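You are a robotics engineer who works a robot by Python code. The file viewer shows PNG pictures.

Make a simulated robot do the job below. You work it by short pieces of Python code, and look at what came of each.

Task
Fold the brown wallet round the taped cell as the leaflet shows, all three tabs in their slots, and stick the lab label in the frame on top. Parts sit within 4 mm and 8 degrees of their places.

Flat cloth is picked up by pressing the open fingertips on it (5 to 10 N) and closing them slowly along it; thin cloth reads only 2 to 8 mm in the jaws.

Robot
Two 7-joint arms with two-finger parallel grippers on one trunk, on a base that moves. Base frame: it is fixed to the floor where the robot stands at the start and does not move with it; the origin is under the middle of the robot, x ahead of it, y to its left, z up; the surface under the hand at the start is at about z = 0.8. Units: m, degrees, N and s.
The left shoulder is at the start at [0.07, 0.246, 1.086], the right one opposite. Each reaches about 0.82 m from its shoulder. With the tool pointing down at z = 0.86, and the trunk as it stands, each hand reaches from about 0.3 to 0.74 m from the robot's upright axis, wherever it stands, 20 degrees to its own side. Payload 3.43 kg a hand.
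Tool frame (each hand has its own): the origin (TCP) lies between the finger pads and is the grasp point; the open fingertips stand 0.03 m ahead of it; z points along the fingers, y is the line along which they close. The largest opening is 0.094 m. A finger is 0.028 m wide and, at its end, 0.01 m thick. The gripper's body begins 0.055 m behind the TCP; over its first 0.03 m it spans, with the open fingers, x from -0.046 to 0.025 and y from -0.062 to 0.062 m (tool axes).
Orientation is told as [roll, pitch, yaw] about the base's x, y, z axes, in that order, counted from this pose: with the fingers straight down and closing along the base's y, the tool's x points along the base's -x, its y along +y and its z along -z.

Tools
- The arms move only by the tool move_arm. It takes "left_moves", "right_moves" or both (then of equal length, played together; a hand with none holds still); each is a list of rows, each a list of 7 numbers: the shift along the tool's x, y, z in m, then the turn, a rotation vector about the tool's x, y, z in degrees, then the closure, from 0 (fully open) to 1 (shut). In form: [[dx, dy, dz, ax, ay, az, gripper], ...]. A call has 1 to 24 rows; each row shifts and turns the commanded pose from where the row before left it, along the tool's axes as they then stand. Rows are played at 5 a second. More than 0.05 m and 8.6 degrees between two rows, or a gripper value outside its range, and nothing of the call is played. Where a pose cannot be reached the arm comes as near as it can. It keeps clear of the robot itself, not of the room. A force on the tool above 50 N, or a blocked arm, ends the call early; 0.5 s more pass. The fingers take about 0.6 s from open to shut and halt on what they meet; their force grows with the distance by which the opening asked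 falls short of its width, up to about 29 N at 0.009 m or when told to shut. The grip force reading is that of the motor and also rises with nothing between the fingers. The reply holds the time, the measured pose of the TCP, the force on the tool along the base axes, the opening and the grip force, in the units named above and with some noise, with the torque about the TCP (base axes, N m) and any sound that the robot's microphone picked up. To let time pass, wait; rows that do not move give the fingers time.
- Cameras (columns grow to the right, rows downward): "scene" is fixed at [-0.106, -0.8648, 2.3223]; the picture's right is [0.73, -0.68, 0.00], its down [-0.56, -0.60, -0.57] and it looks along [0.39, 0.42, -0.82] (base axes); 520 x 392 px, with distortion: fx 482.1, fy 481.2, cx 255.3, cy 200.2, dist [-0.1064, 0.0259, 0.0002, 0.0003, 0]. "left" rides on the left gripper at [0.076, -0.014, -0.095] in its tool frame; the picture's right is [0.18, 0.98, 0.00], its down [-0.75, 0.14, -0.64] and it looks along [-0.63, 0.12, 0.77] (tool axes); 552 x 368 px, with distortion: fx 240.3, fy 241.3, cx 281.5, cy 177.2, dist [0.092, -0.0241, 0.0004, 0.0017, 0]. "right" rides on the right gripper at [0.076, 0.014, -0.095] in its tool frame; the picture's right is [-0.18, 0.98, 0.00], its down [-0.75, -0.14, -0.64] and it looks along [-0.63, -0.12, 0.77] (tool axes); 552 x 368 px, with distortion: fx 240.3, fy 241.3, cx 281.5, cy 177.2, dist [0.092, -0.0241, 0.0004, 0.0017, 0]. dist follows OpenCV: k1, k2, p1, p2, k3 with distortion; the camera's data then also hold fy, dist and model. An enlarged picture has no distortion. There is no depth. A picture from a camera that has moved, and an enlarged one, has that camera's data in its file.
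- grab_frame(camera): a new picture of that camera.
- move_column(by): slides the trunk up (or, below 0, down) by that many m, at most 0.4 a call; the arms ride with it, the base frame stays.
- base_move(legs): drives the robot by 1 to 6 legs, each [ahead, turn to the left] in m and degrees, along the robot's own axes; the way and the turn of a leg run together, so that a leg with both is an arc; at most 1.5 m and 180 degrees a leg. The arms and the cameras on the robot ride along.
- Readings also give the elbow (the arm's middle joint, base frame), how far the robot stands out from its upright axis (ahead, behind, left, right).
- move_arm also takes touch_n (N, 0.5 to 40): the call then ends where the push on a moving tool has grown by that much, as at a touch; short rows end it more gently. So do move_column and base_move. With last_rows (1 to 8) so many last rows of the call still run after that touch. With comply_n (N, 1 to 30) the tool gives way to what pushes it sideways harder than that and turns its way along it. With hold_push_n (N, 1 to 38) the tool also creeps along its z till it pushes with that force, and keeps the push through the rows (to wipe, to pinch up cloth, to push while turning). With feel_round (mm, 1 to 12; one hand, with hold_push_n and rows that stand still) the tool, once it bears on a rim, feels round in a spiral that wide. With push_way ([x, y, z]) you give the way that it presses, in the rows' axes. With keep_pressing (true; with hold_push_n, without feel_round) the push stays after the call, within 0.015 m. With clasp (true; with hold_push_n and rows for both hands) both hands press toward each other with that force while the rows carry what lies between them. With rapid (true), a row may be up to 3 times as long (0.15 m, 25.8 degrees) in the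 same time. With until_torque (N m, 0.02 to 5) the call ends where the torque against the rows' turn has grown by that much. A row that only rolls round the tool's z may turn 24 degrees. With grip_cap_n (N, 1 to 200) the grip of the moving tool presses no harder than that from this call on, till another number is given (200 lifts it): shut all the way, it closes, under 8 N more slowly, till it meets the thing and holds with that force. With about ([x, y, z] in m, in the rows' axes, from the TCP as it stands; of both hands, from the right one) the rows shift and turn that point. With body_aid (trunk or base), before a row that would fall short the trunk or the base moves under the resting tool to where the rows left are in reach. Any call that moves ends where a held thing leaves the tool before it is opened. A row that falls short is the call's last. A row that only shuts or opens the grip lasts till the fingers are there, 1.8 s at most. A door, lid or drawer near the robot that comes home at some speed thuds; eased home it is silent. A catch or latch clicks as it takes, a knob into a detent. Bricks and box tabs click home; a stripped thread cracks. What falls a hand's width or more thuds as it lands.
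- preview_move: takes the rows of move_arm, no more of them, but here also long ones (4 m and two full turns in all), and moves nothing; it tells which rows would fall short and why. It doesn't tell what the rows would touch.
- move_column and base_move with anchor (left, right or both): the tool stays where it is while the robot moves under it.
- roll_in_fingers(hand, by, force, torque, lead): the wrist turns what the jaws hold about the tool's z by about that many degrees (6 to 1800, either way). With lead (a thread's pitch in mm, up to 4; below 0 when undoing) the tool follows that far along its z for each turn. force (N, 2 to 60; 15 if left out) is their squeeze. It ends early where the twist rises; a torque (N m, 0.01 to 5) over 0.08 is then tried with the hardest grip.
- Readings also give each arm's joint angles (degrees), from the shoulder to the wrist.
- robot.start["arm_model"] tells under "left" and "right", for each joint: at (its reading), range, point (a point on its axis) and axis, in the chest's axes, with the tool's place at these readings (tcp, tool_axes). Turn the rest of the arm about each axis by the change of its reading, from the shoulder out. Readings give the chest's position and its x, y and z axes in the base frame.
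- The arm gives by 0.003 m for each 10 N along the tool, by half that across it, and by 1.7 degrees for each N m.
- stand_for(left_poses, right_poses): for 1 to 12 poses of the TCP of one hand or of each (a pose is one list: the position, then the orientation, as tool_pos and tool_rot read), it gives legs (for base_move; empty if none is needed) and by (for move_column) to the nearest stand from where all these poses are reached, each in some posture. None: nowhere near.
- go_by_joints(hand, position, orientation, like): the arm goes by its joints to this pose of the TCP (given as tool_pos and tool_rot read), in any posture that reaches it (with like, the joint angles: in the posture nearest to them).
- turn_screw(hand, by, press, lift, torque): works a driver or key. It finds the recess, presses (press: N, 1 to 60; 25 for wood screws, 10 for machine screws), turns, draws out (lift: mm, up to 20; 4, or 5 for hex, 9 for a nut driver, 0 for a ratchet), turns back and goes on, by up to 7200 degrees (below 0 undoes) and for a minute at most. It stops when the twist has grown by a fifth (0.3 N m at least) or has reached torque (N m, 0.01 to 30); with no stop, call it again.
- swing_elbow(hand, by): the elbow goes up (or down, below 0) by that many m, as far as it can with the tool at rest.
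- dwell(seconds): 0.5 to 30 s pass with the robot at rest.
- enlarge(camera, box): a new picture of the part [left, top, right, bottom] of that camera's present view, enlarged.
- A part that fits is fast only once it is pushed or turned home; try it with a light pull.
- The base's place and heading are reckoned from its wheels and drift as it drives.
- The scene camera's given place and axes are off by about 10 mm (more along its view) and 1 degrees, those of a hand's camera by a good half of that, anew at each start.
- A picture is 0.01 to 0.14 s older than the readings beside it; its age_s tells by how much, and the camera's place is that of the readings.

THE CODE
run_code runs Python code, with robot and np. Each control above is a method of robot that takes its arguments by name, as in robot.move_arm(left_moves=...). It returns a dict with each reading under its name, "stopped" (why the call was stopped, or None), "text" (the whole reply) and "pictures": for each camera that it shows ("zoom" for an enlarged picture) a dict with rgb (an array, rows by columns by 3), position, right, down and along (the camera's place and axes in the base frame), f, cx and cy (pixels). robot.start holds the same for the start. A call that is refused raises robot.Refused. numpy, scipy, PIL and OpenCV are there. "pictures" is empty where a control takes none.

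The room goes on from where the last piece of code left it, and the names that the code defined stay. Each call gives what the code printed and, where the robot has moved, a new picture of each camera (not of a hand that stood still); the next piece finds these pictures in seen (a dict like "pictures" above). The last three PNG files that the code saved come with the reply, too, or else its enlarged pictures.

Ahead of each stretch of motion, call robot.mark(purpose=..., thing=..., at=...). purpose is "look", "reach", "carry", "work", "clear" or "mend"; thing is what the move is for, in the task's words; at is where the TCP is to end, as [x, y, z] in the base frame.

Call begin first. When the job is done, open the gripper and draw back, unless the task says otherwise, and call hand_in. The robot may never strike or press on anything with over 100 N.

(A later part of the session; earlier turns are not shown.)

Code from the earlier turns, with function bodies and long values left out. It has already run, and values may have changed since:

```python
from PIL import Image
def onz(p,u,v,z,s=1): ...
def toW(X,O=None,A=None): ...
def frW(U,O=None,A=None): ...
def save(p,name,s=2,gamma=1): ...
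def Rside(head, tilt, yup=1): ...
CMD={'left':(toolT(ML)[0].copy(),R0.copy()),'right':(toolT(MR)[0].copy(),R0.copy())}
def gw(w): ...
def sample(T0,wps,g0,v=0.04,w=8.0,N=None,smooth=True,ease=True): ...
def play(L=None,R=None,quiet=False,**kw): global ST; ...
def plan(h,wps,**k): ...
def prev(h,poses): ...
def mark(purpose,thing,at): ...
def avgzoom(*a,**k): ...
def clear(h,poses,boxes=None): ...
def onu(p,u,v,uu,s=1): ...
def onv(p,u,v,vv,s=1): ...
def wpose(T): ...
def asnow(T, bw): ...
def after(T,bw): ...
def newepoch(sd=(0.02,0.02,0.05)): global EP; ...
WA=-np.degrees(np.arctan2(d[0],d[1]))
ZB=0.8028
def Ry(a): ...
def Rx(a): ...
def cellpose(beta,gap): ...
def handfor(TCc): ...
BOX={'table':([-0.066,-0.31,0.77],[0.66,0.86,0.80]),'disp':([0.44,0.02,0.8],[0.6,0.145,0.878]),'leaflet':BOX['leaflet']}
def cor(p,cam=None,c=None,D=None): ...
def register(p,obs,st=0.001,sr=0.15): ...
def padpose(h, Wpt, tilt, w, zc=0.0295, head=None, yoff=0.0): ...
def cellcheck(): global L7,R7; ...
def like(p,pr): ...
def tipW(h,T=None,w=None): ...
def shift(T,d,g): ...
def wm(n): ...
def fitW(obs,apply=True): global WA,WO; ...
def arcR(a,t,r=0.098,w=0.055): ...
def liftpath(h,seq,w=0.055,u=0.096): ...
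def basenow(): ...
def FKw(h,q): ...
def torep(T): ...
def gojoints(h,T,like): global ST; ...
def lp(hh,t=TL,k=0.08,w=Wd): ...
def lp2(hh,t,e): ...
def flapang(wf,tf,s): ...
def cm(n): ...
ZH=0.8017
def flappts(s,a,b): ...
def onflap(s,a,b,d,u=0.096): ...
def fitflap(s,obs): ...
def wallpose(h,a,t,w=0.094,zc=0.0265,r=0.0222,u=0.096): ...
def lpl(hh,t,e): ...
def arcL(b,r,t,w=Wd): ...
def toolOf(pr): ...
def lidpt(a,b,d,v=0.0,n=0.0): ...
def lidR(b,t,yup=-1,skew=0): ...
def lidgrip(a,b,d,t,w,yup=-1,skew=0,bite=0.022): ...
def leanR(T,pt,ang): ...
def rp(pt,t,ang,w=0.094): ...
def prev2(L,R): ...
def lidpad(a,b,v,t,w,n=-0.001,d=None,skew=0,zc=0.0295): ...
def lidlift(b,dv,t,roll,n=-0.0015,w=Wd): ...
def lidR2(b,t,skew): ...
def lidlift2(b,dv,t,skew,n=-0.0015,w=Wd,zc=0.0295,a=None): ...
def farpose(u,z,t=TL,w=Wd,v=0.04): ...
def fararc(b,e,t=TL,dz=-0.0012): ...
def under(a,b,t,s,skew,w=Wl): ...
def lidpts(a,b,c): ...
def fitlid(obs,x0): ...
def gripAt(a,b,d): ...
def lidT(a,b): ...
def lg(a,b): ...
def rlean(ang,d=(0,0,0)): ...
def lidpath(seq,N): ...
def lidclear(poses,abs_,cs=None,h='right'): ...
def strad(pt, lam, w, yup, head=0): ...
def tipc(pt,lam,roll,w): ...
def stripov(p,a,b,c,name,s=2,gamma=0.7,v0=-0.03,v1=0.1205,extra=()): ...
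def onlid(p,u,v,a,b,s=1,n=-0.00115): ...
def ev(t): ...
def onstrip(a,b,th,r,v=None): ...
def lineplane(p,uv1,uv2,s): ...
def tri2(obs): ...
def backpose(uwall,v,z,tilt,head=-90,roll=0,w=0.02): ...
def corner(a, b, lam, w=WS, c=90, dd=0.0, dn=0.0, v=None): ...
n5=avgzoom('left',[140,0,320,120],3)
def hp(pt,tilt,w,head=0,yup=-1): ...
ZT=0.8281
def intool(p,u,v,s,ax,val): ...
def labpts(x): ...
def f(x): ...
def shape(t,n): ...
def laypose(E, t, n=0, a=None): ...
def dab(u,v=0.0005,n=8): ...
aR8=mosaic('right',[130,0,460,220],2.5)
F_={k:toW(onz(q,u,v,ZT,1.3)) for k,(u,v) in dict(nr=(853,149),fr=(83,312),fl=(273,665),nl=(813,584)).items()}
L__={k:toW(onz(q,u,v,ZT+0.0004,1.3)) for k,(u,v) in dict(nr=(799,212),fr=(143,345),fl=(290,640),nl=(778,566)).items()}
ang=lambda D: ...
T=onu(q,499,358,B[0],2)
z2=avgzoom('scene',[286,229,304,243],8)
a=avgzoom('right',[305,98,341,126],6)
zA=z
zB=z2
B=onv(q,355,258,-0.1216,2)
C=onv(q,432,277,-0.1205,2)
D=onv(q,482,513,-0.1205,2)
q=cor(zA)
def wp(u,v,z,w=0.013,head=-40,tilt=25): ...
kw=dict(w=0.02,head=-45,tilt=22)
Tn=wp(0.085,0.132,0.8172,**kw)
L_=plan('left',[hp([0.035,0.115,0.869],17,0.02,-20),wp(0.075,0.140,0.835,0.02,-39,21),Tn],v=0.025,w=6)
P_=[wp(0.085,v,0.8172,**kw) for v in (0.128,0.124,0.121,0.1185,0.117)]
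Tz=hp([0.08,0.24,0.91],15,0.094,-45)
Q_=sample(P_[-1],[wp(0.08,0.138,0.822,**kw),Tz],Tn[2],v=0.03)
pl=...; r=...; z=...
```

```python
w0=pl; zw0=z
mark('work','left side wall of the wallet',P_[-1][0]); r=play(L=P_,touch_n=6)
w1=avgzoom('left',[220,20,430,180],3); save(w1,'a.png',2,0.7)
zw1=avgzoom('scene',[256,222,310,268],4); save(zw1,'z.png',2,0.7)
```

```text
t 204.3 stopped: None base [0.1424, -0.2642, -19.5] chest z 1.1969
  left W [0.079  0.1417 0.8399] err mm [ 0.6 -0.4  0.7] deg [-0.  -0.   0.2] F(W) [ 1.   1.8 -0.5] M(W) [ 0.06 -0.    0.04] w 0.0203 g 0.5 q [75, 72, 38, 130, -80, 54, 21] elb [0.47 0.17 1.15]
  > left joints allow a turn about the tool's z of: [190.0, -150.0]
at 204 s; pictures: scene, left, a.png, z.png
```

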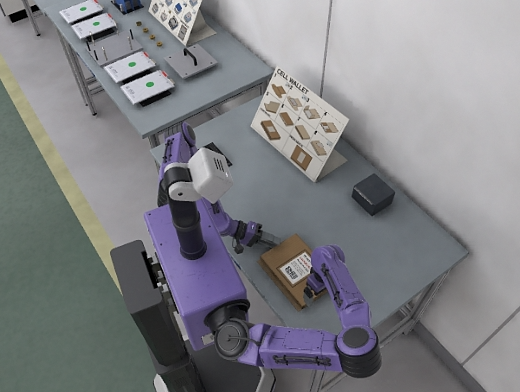

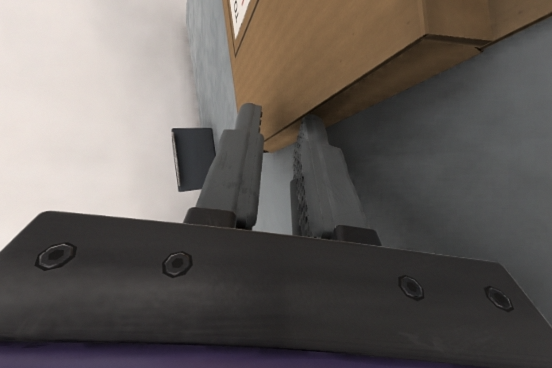

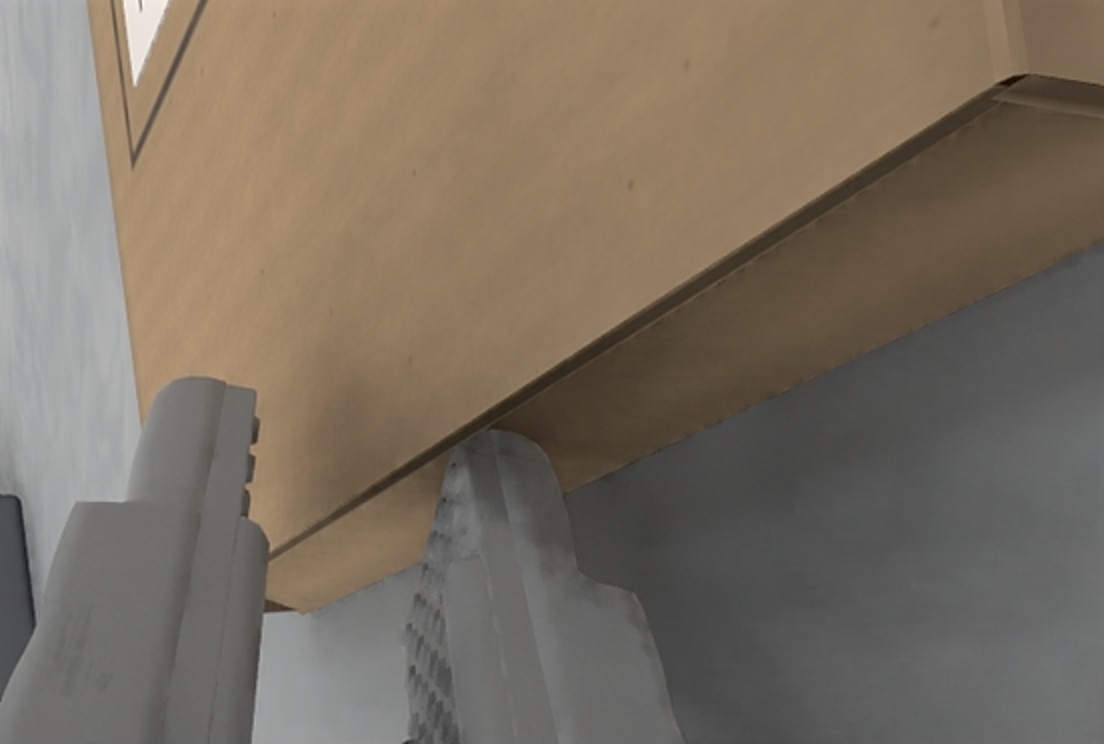

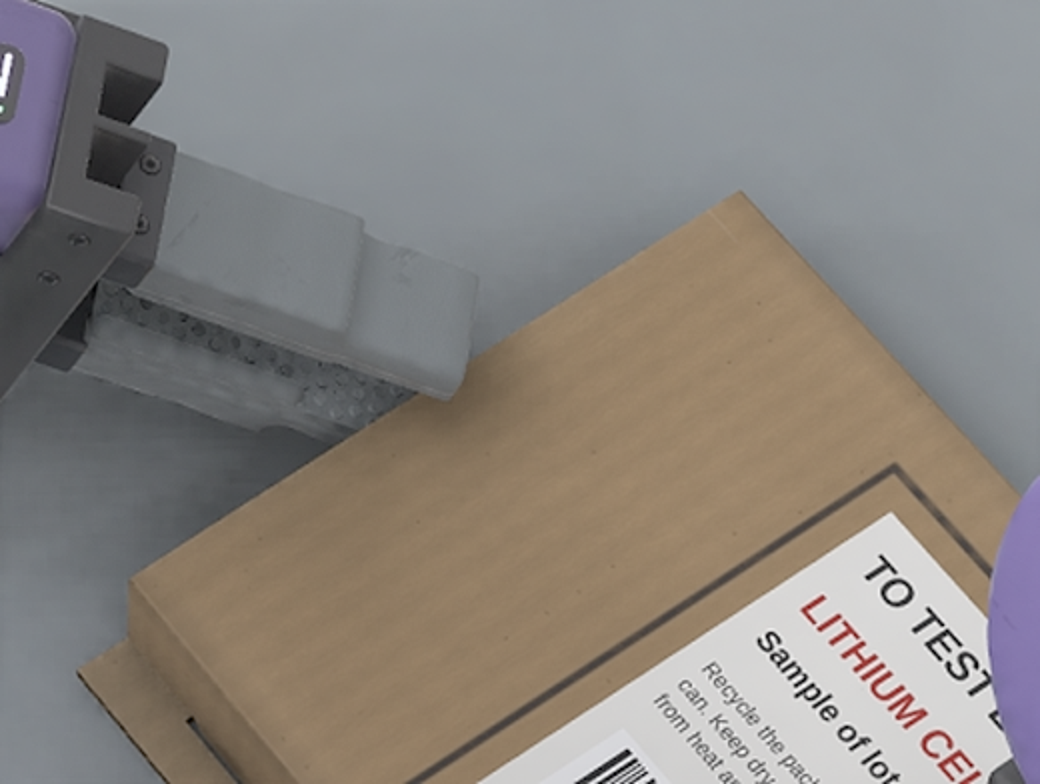

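```python
B_=[wp(0.085,0.122,0.8172,**kw),wp(0.084,0.129,0.8175,**kw)]
mark('clear','left side wall of the wallet',Tz[0]); r=play(L=B_)
w2=avgzoom('left',[260,0,500,170],3); save(w2,'a.png',2,0.7)
zw2=avgzoom('scene',[286,229,304,243],6); save(zw2,'z.png',2,0.7)
```

```text
t 205.2 stopped: None base [0.1424, -0.2642, -19.5] chest z 1.1969
  left W [0.0753 0.1534 0.8412] err mm [-2.1 -0.3  1.7] deg [-0.1  0.1  0. ] F(W) [-0.   0.1 -0.3] M(W) [ 0.03 -0.01 -0.01] w 0.0202 g 0.0 q [76, 75, 37, 131, -82, 52, 23] elb [0.46 0.18 1.15]
  > left joints allow a turn about the tool's z of: [190.0, -150.0]
at 205 s; pictures: scene, left, a.png, z.png
```

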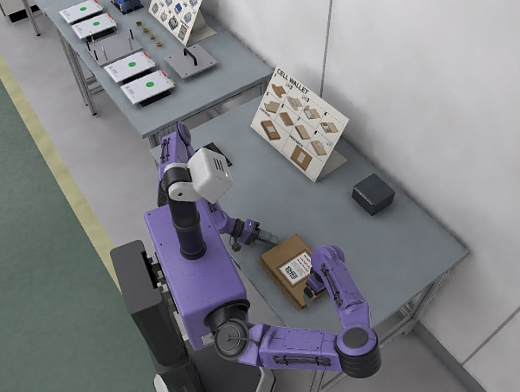

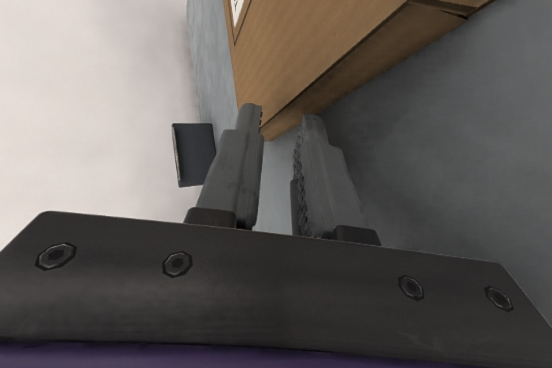

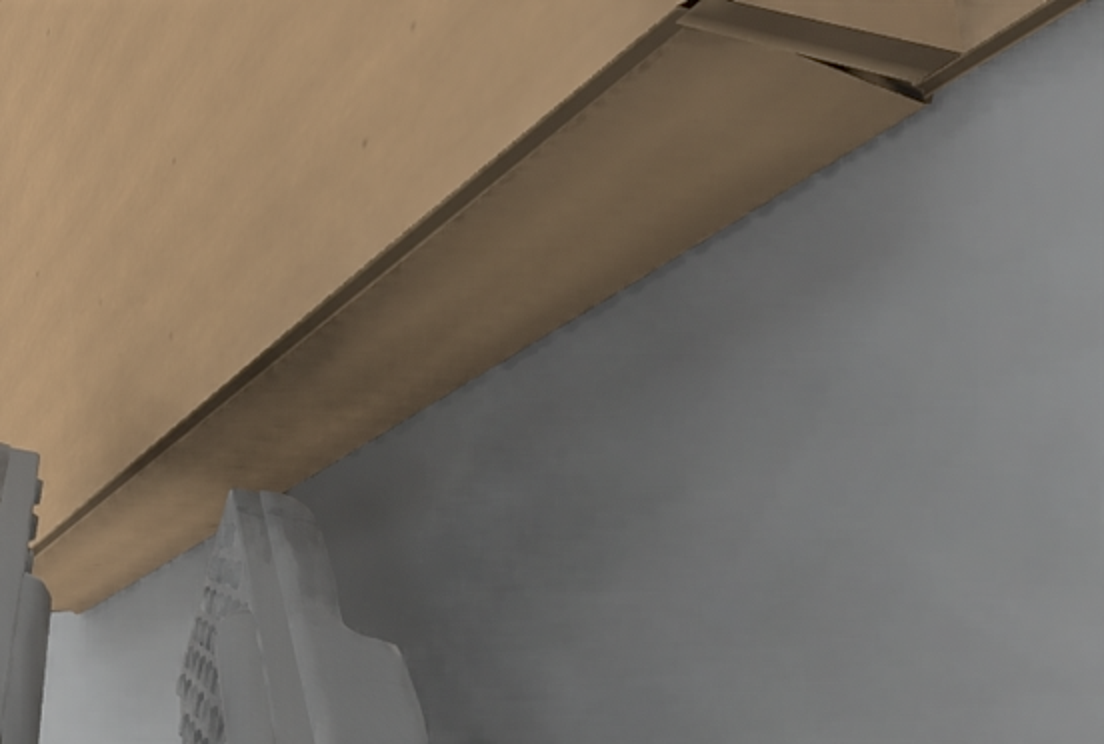

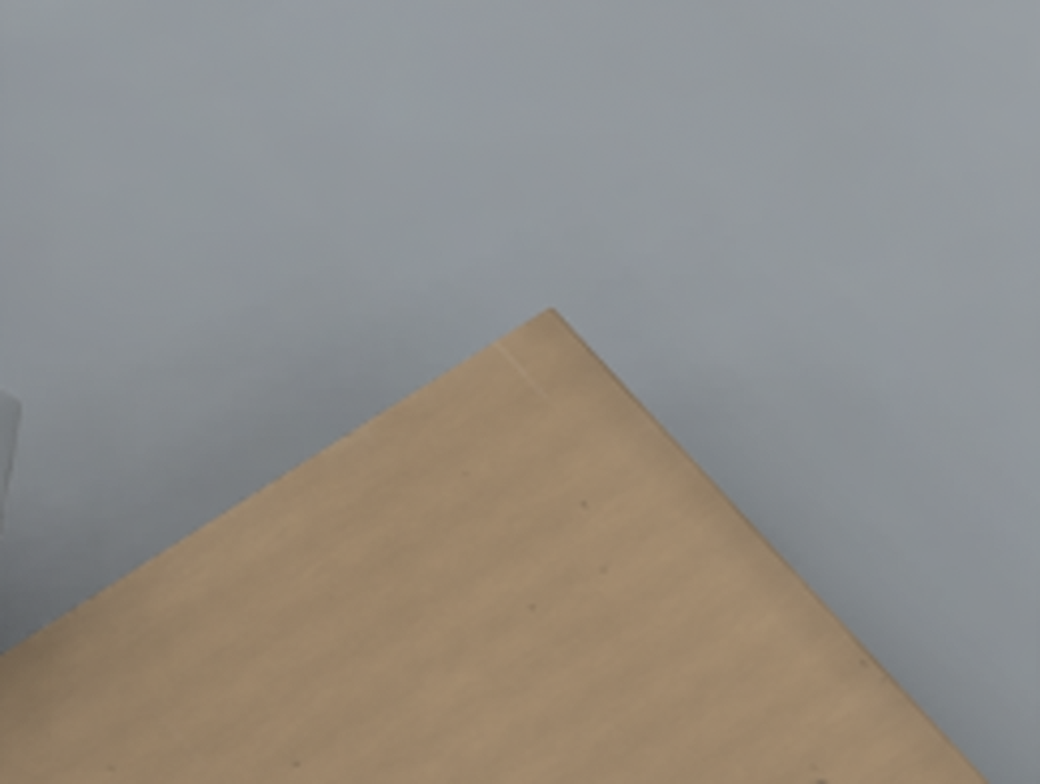

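```python
q=cor(w2); B=toW(onz(q,926,102,ZH,2)); T=onu(q,795,54,B[0],2); print(B,T,'left wall',np.degrees(np.arctan2(T[2]-B[2],T[1]-B[1])), 'cam',toW(q['position']))
S=toW(onz(q,961,53,ZB,2)); print('strip',S,onv(q,712,0,S[1],2))
w3=avgzoom('left',[395,0,485,60],5); save(w3,'a.png',2,0.55)
w4=avgzoom('left',[245,112,305,152],5); save(w4,'b.png',2,0.7)
```

```text
[0.0186 0.1207 0.8017] [0.0186 0.1196 0.8149] left wall 94.95985337465217 cam [-0.0243  0.1612  0.8857]
strip [0.0156 0.1195 0.8028] [0.0165 0.1195 0.8251]
at 205 s; pictures: a.png, b.png
```

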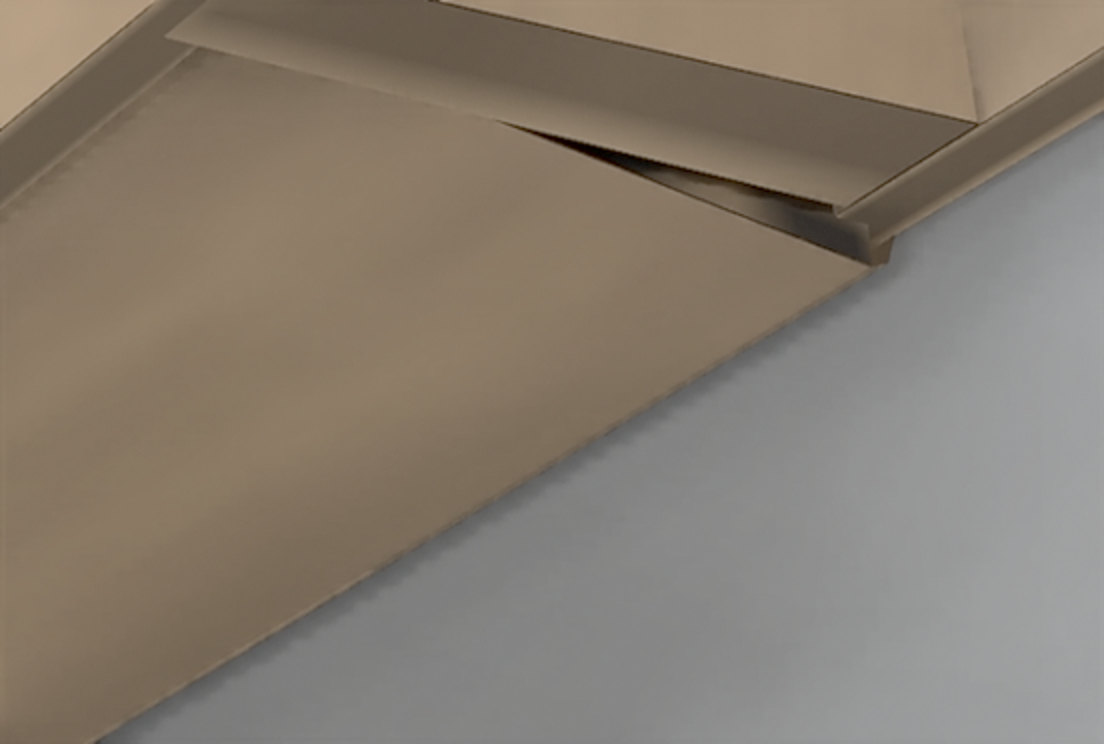

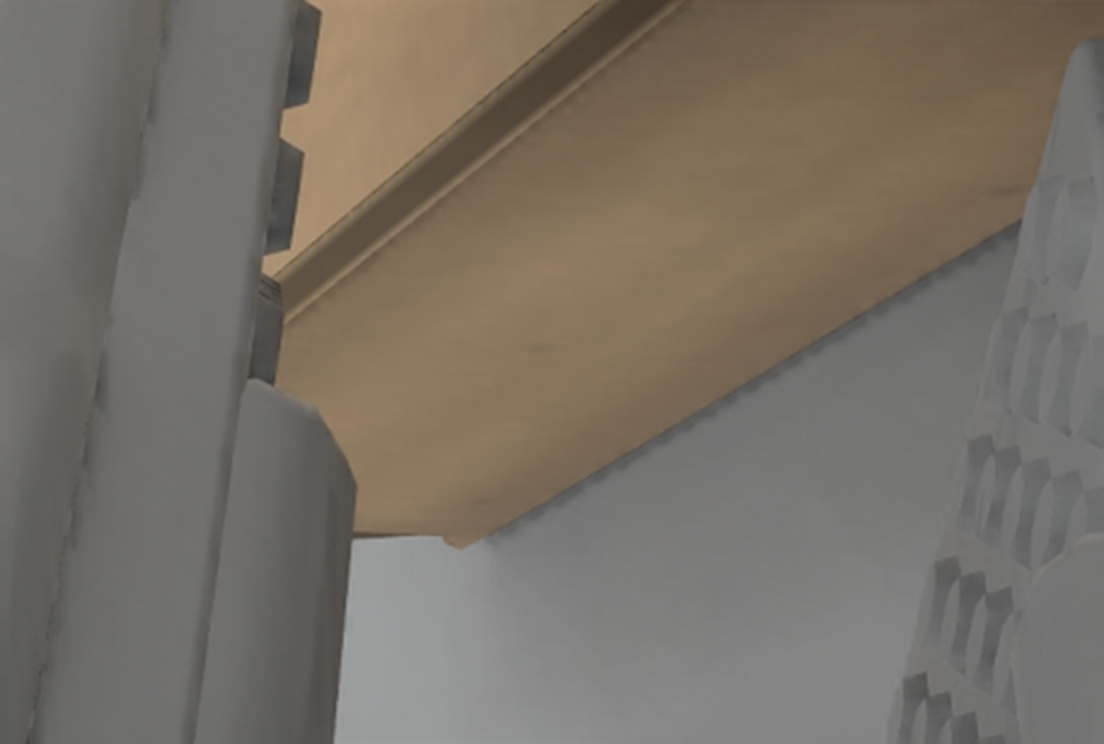

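```python
q=cor(w3); B=toW(onz(q,873,265,ZH,2)); T=onu(q,497,121,B[0],2); print('left wall',np.degrees(np.arctan2(T[2]-B[2],T[1]-B[1])))
Q_=plan('left',[wp(0.078,0.148,0.835,**kw),Tz],v=0.03); r=prev('left',Q_); clear('left',Q_,{k:BOX[k] for k in ('table','wal')})
if 'every row' in r['text']:
    mark('clear','finished wallet',Tz[0]); r=play(L=Q_)
    s0=robot.start['pictures']['scene']; s1=robot.grab_frame(camera='scene')['pictures']['scene']
    Image.fromarray(np.hstack([s0['rgb'],s1['rgb']])).resize((1560,588),Image.BICUBIC).save('s.png')
    zf=avgzoom('scene',[250,228,350,318],3); save(zf,'z.png',2,0.8)
    af=avgzoom('right',[160,95,380,245],3); save(af,'b.png',2,0.8)
```

```text
left wall 95.64008507795835
6 rows: every row is in reach
table {'f+': (18.0, 0), 'body': (24.8, 0)}
wal {'f+': (10.6, 0), 'f-': (17.6, 0)}
t 206.9 stopped: None base [0.1424, -0.2642, -19.5] chest z 1.1971
  left W [0.0592 0.2582 0.9179] err mm [-0.6 -2.2  0.1] deg [ 0.   0.3 -0.1] F(W) [0.5 0.4 0. ] M(W) [-0.01 -0.01 -0.02] w 0.0939 g 0.0 q [66, 113, 52, 137, -134, 34, 73] elb [0.3  0.23 1.22]
  > left joints allow a turn about the tool's z of: [270.0, -110.0]
at 207 s; pictures: scene, left, s.png, z.png, b.png
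```

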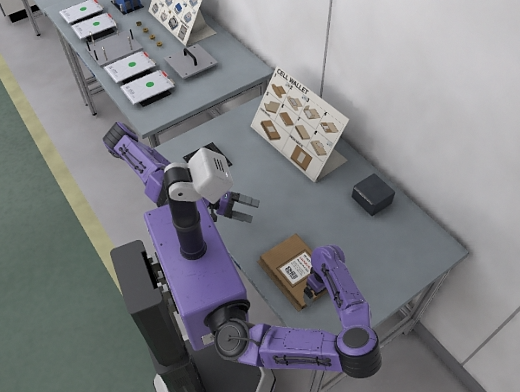

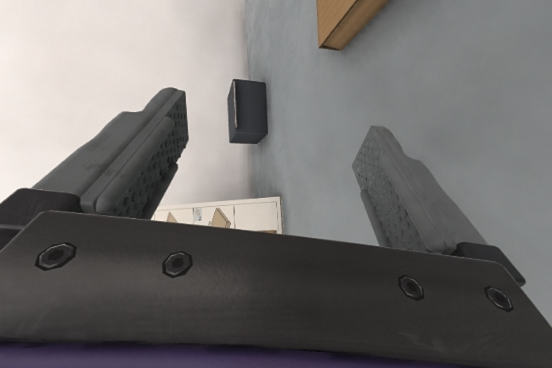

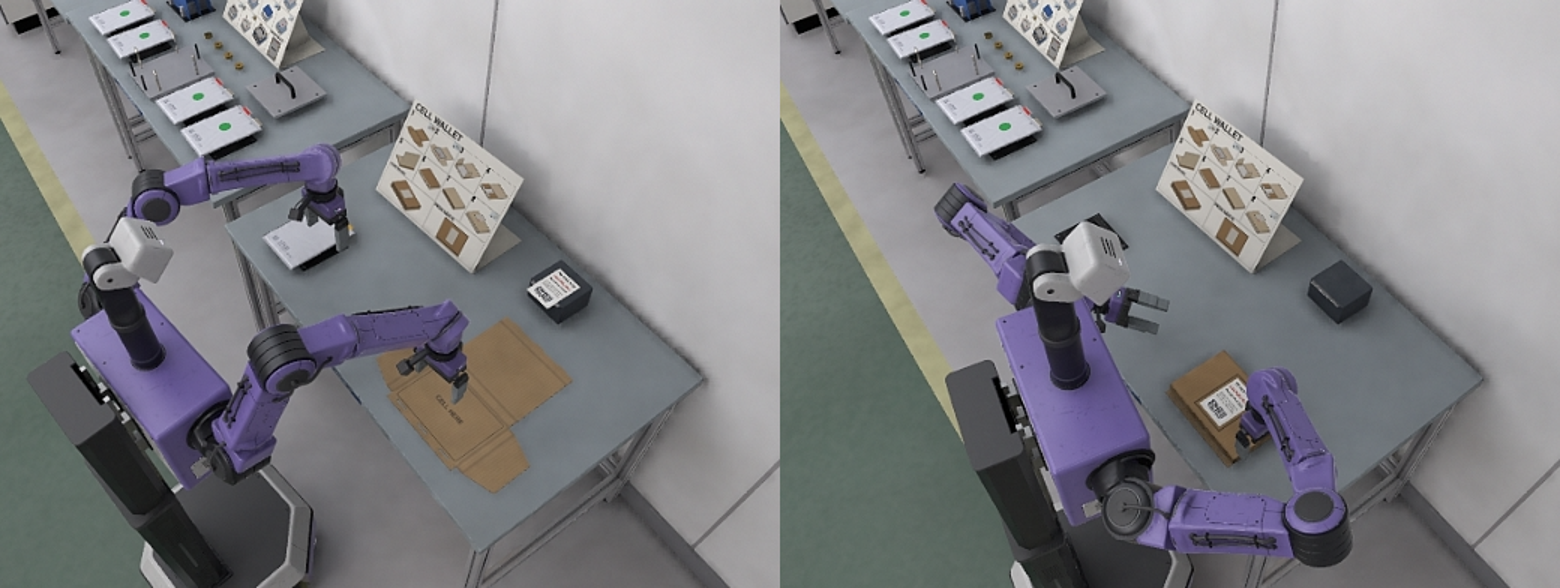

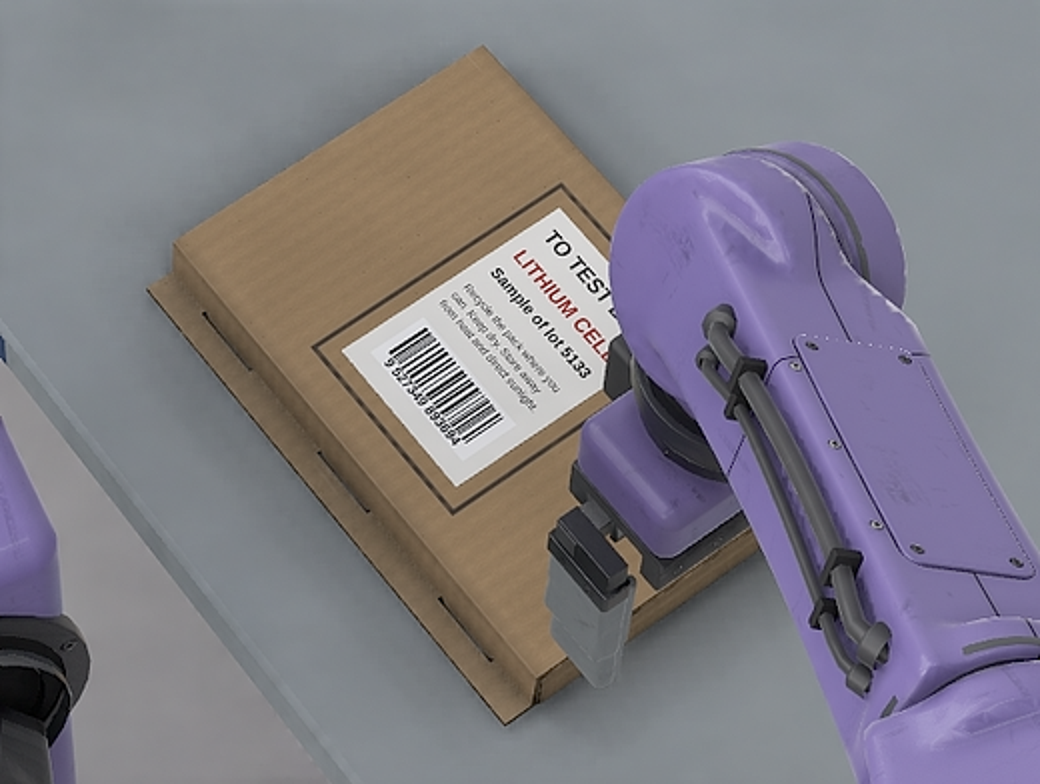

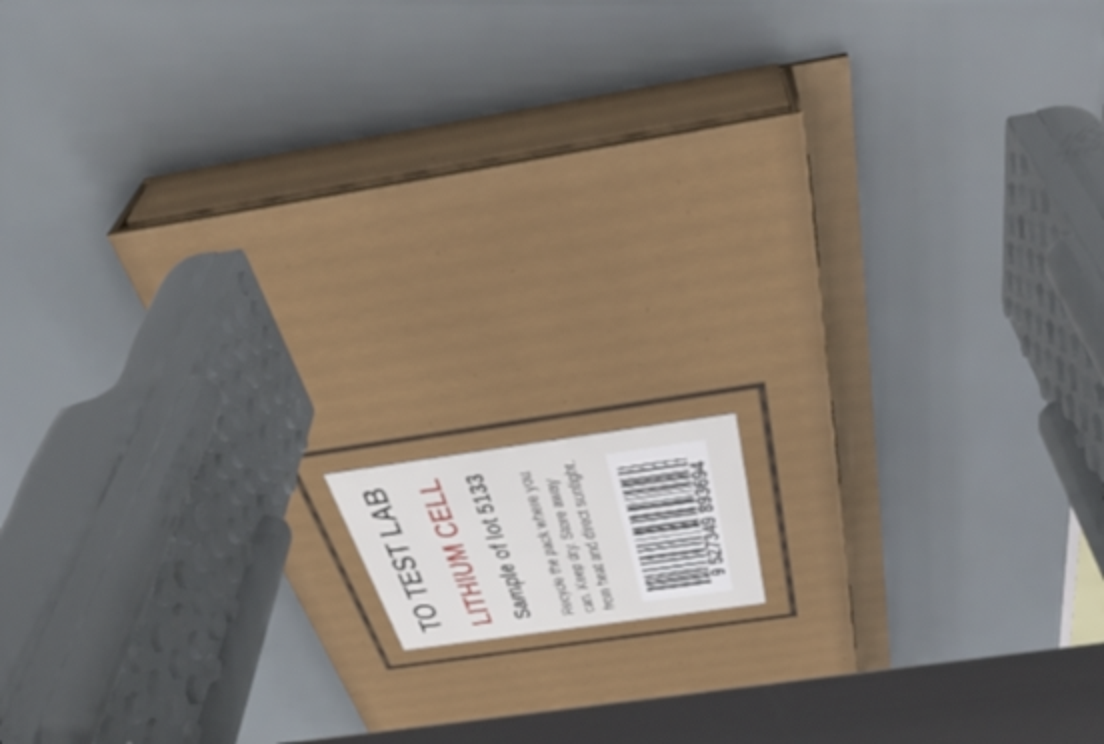

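Request:
hand_in()

```text
Handed in.
```

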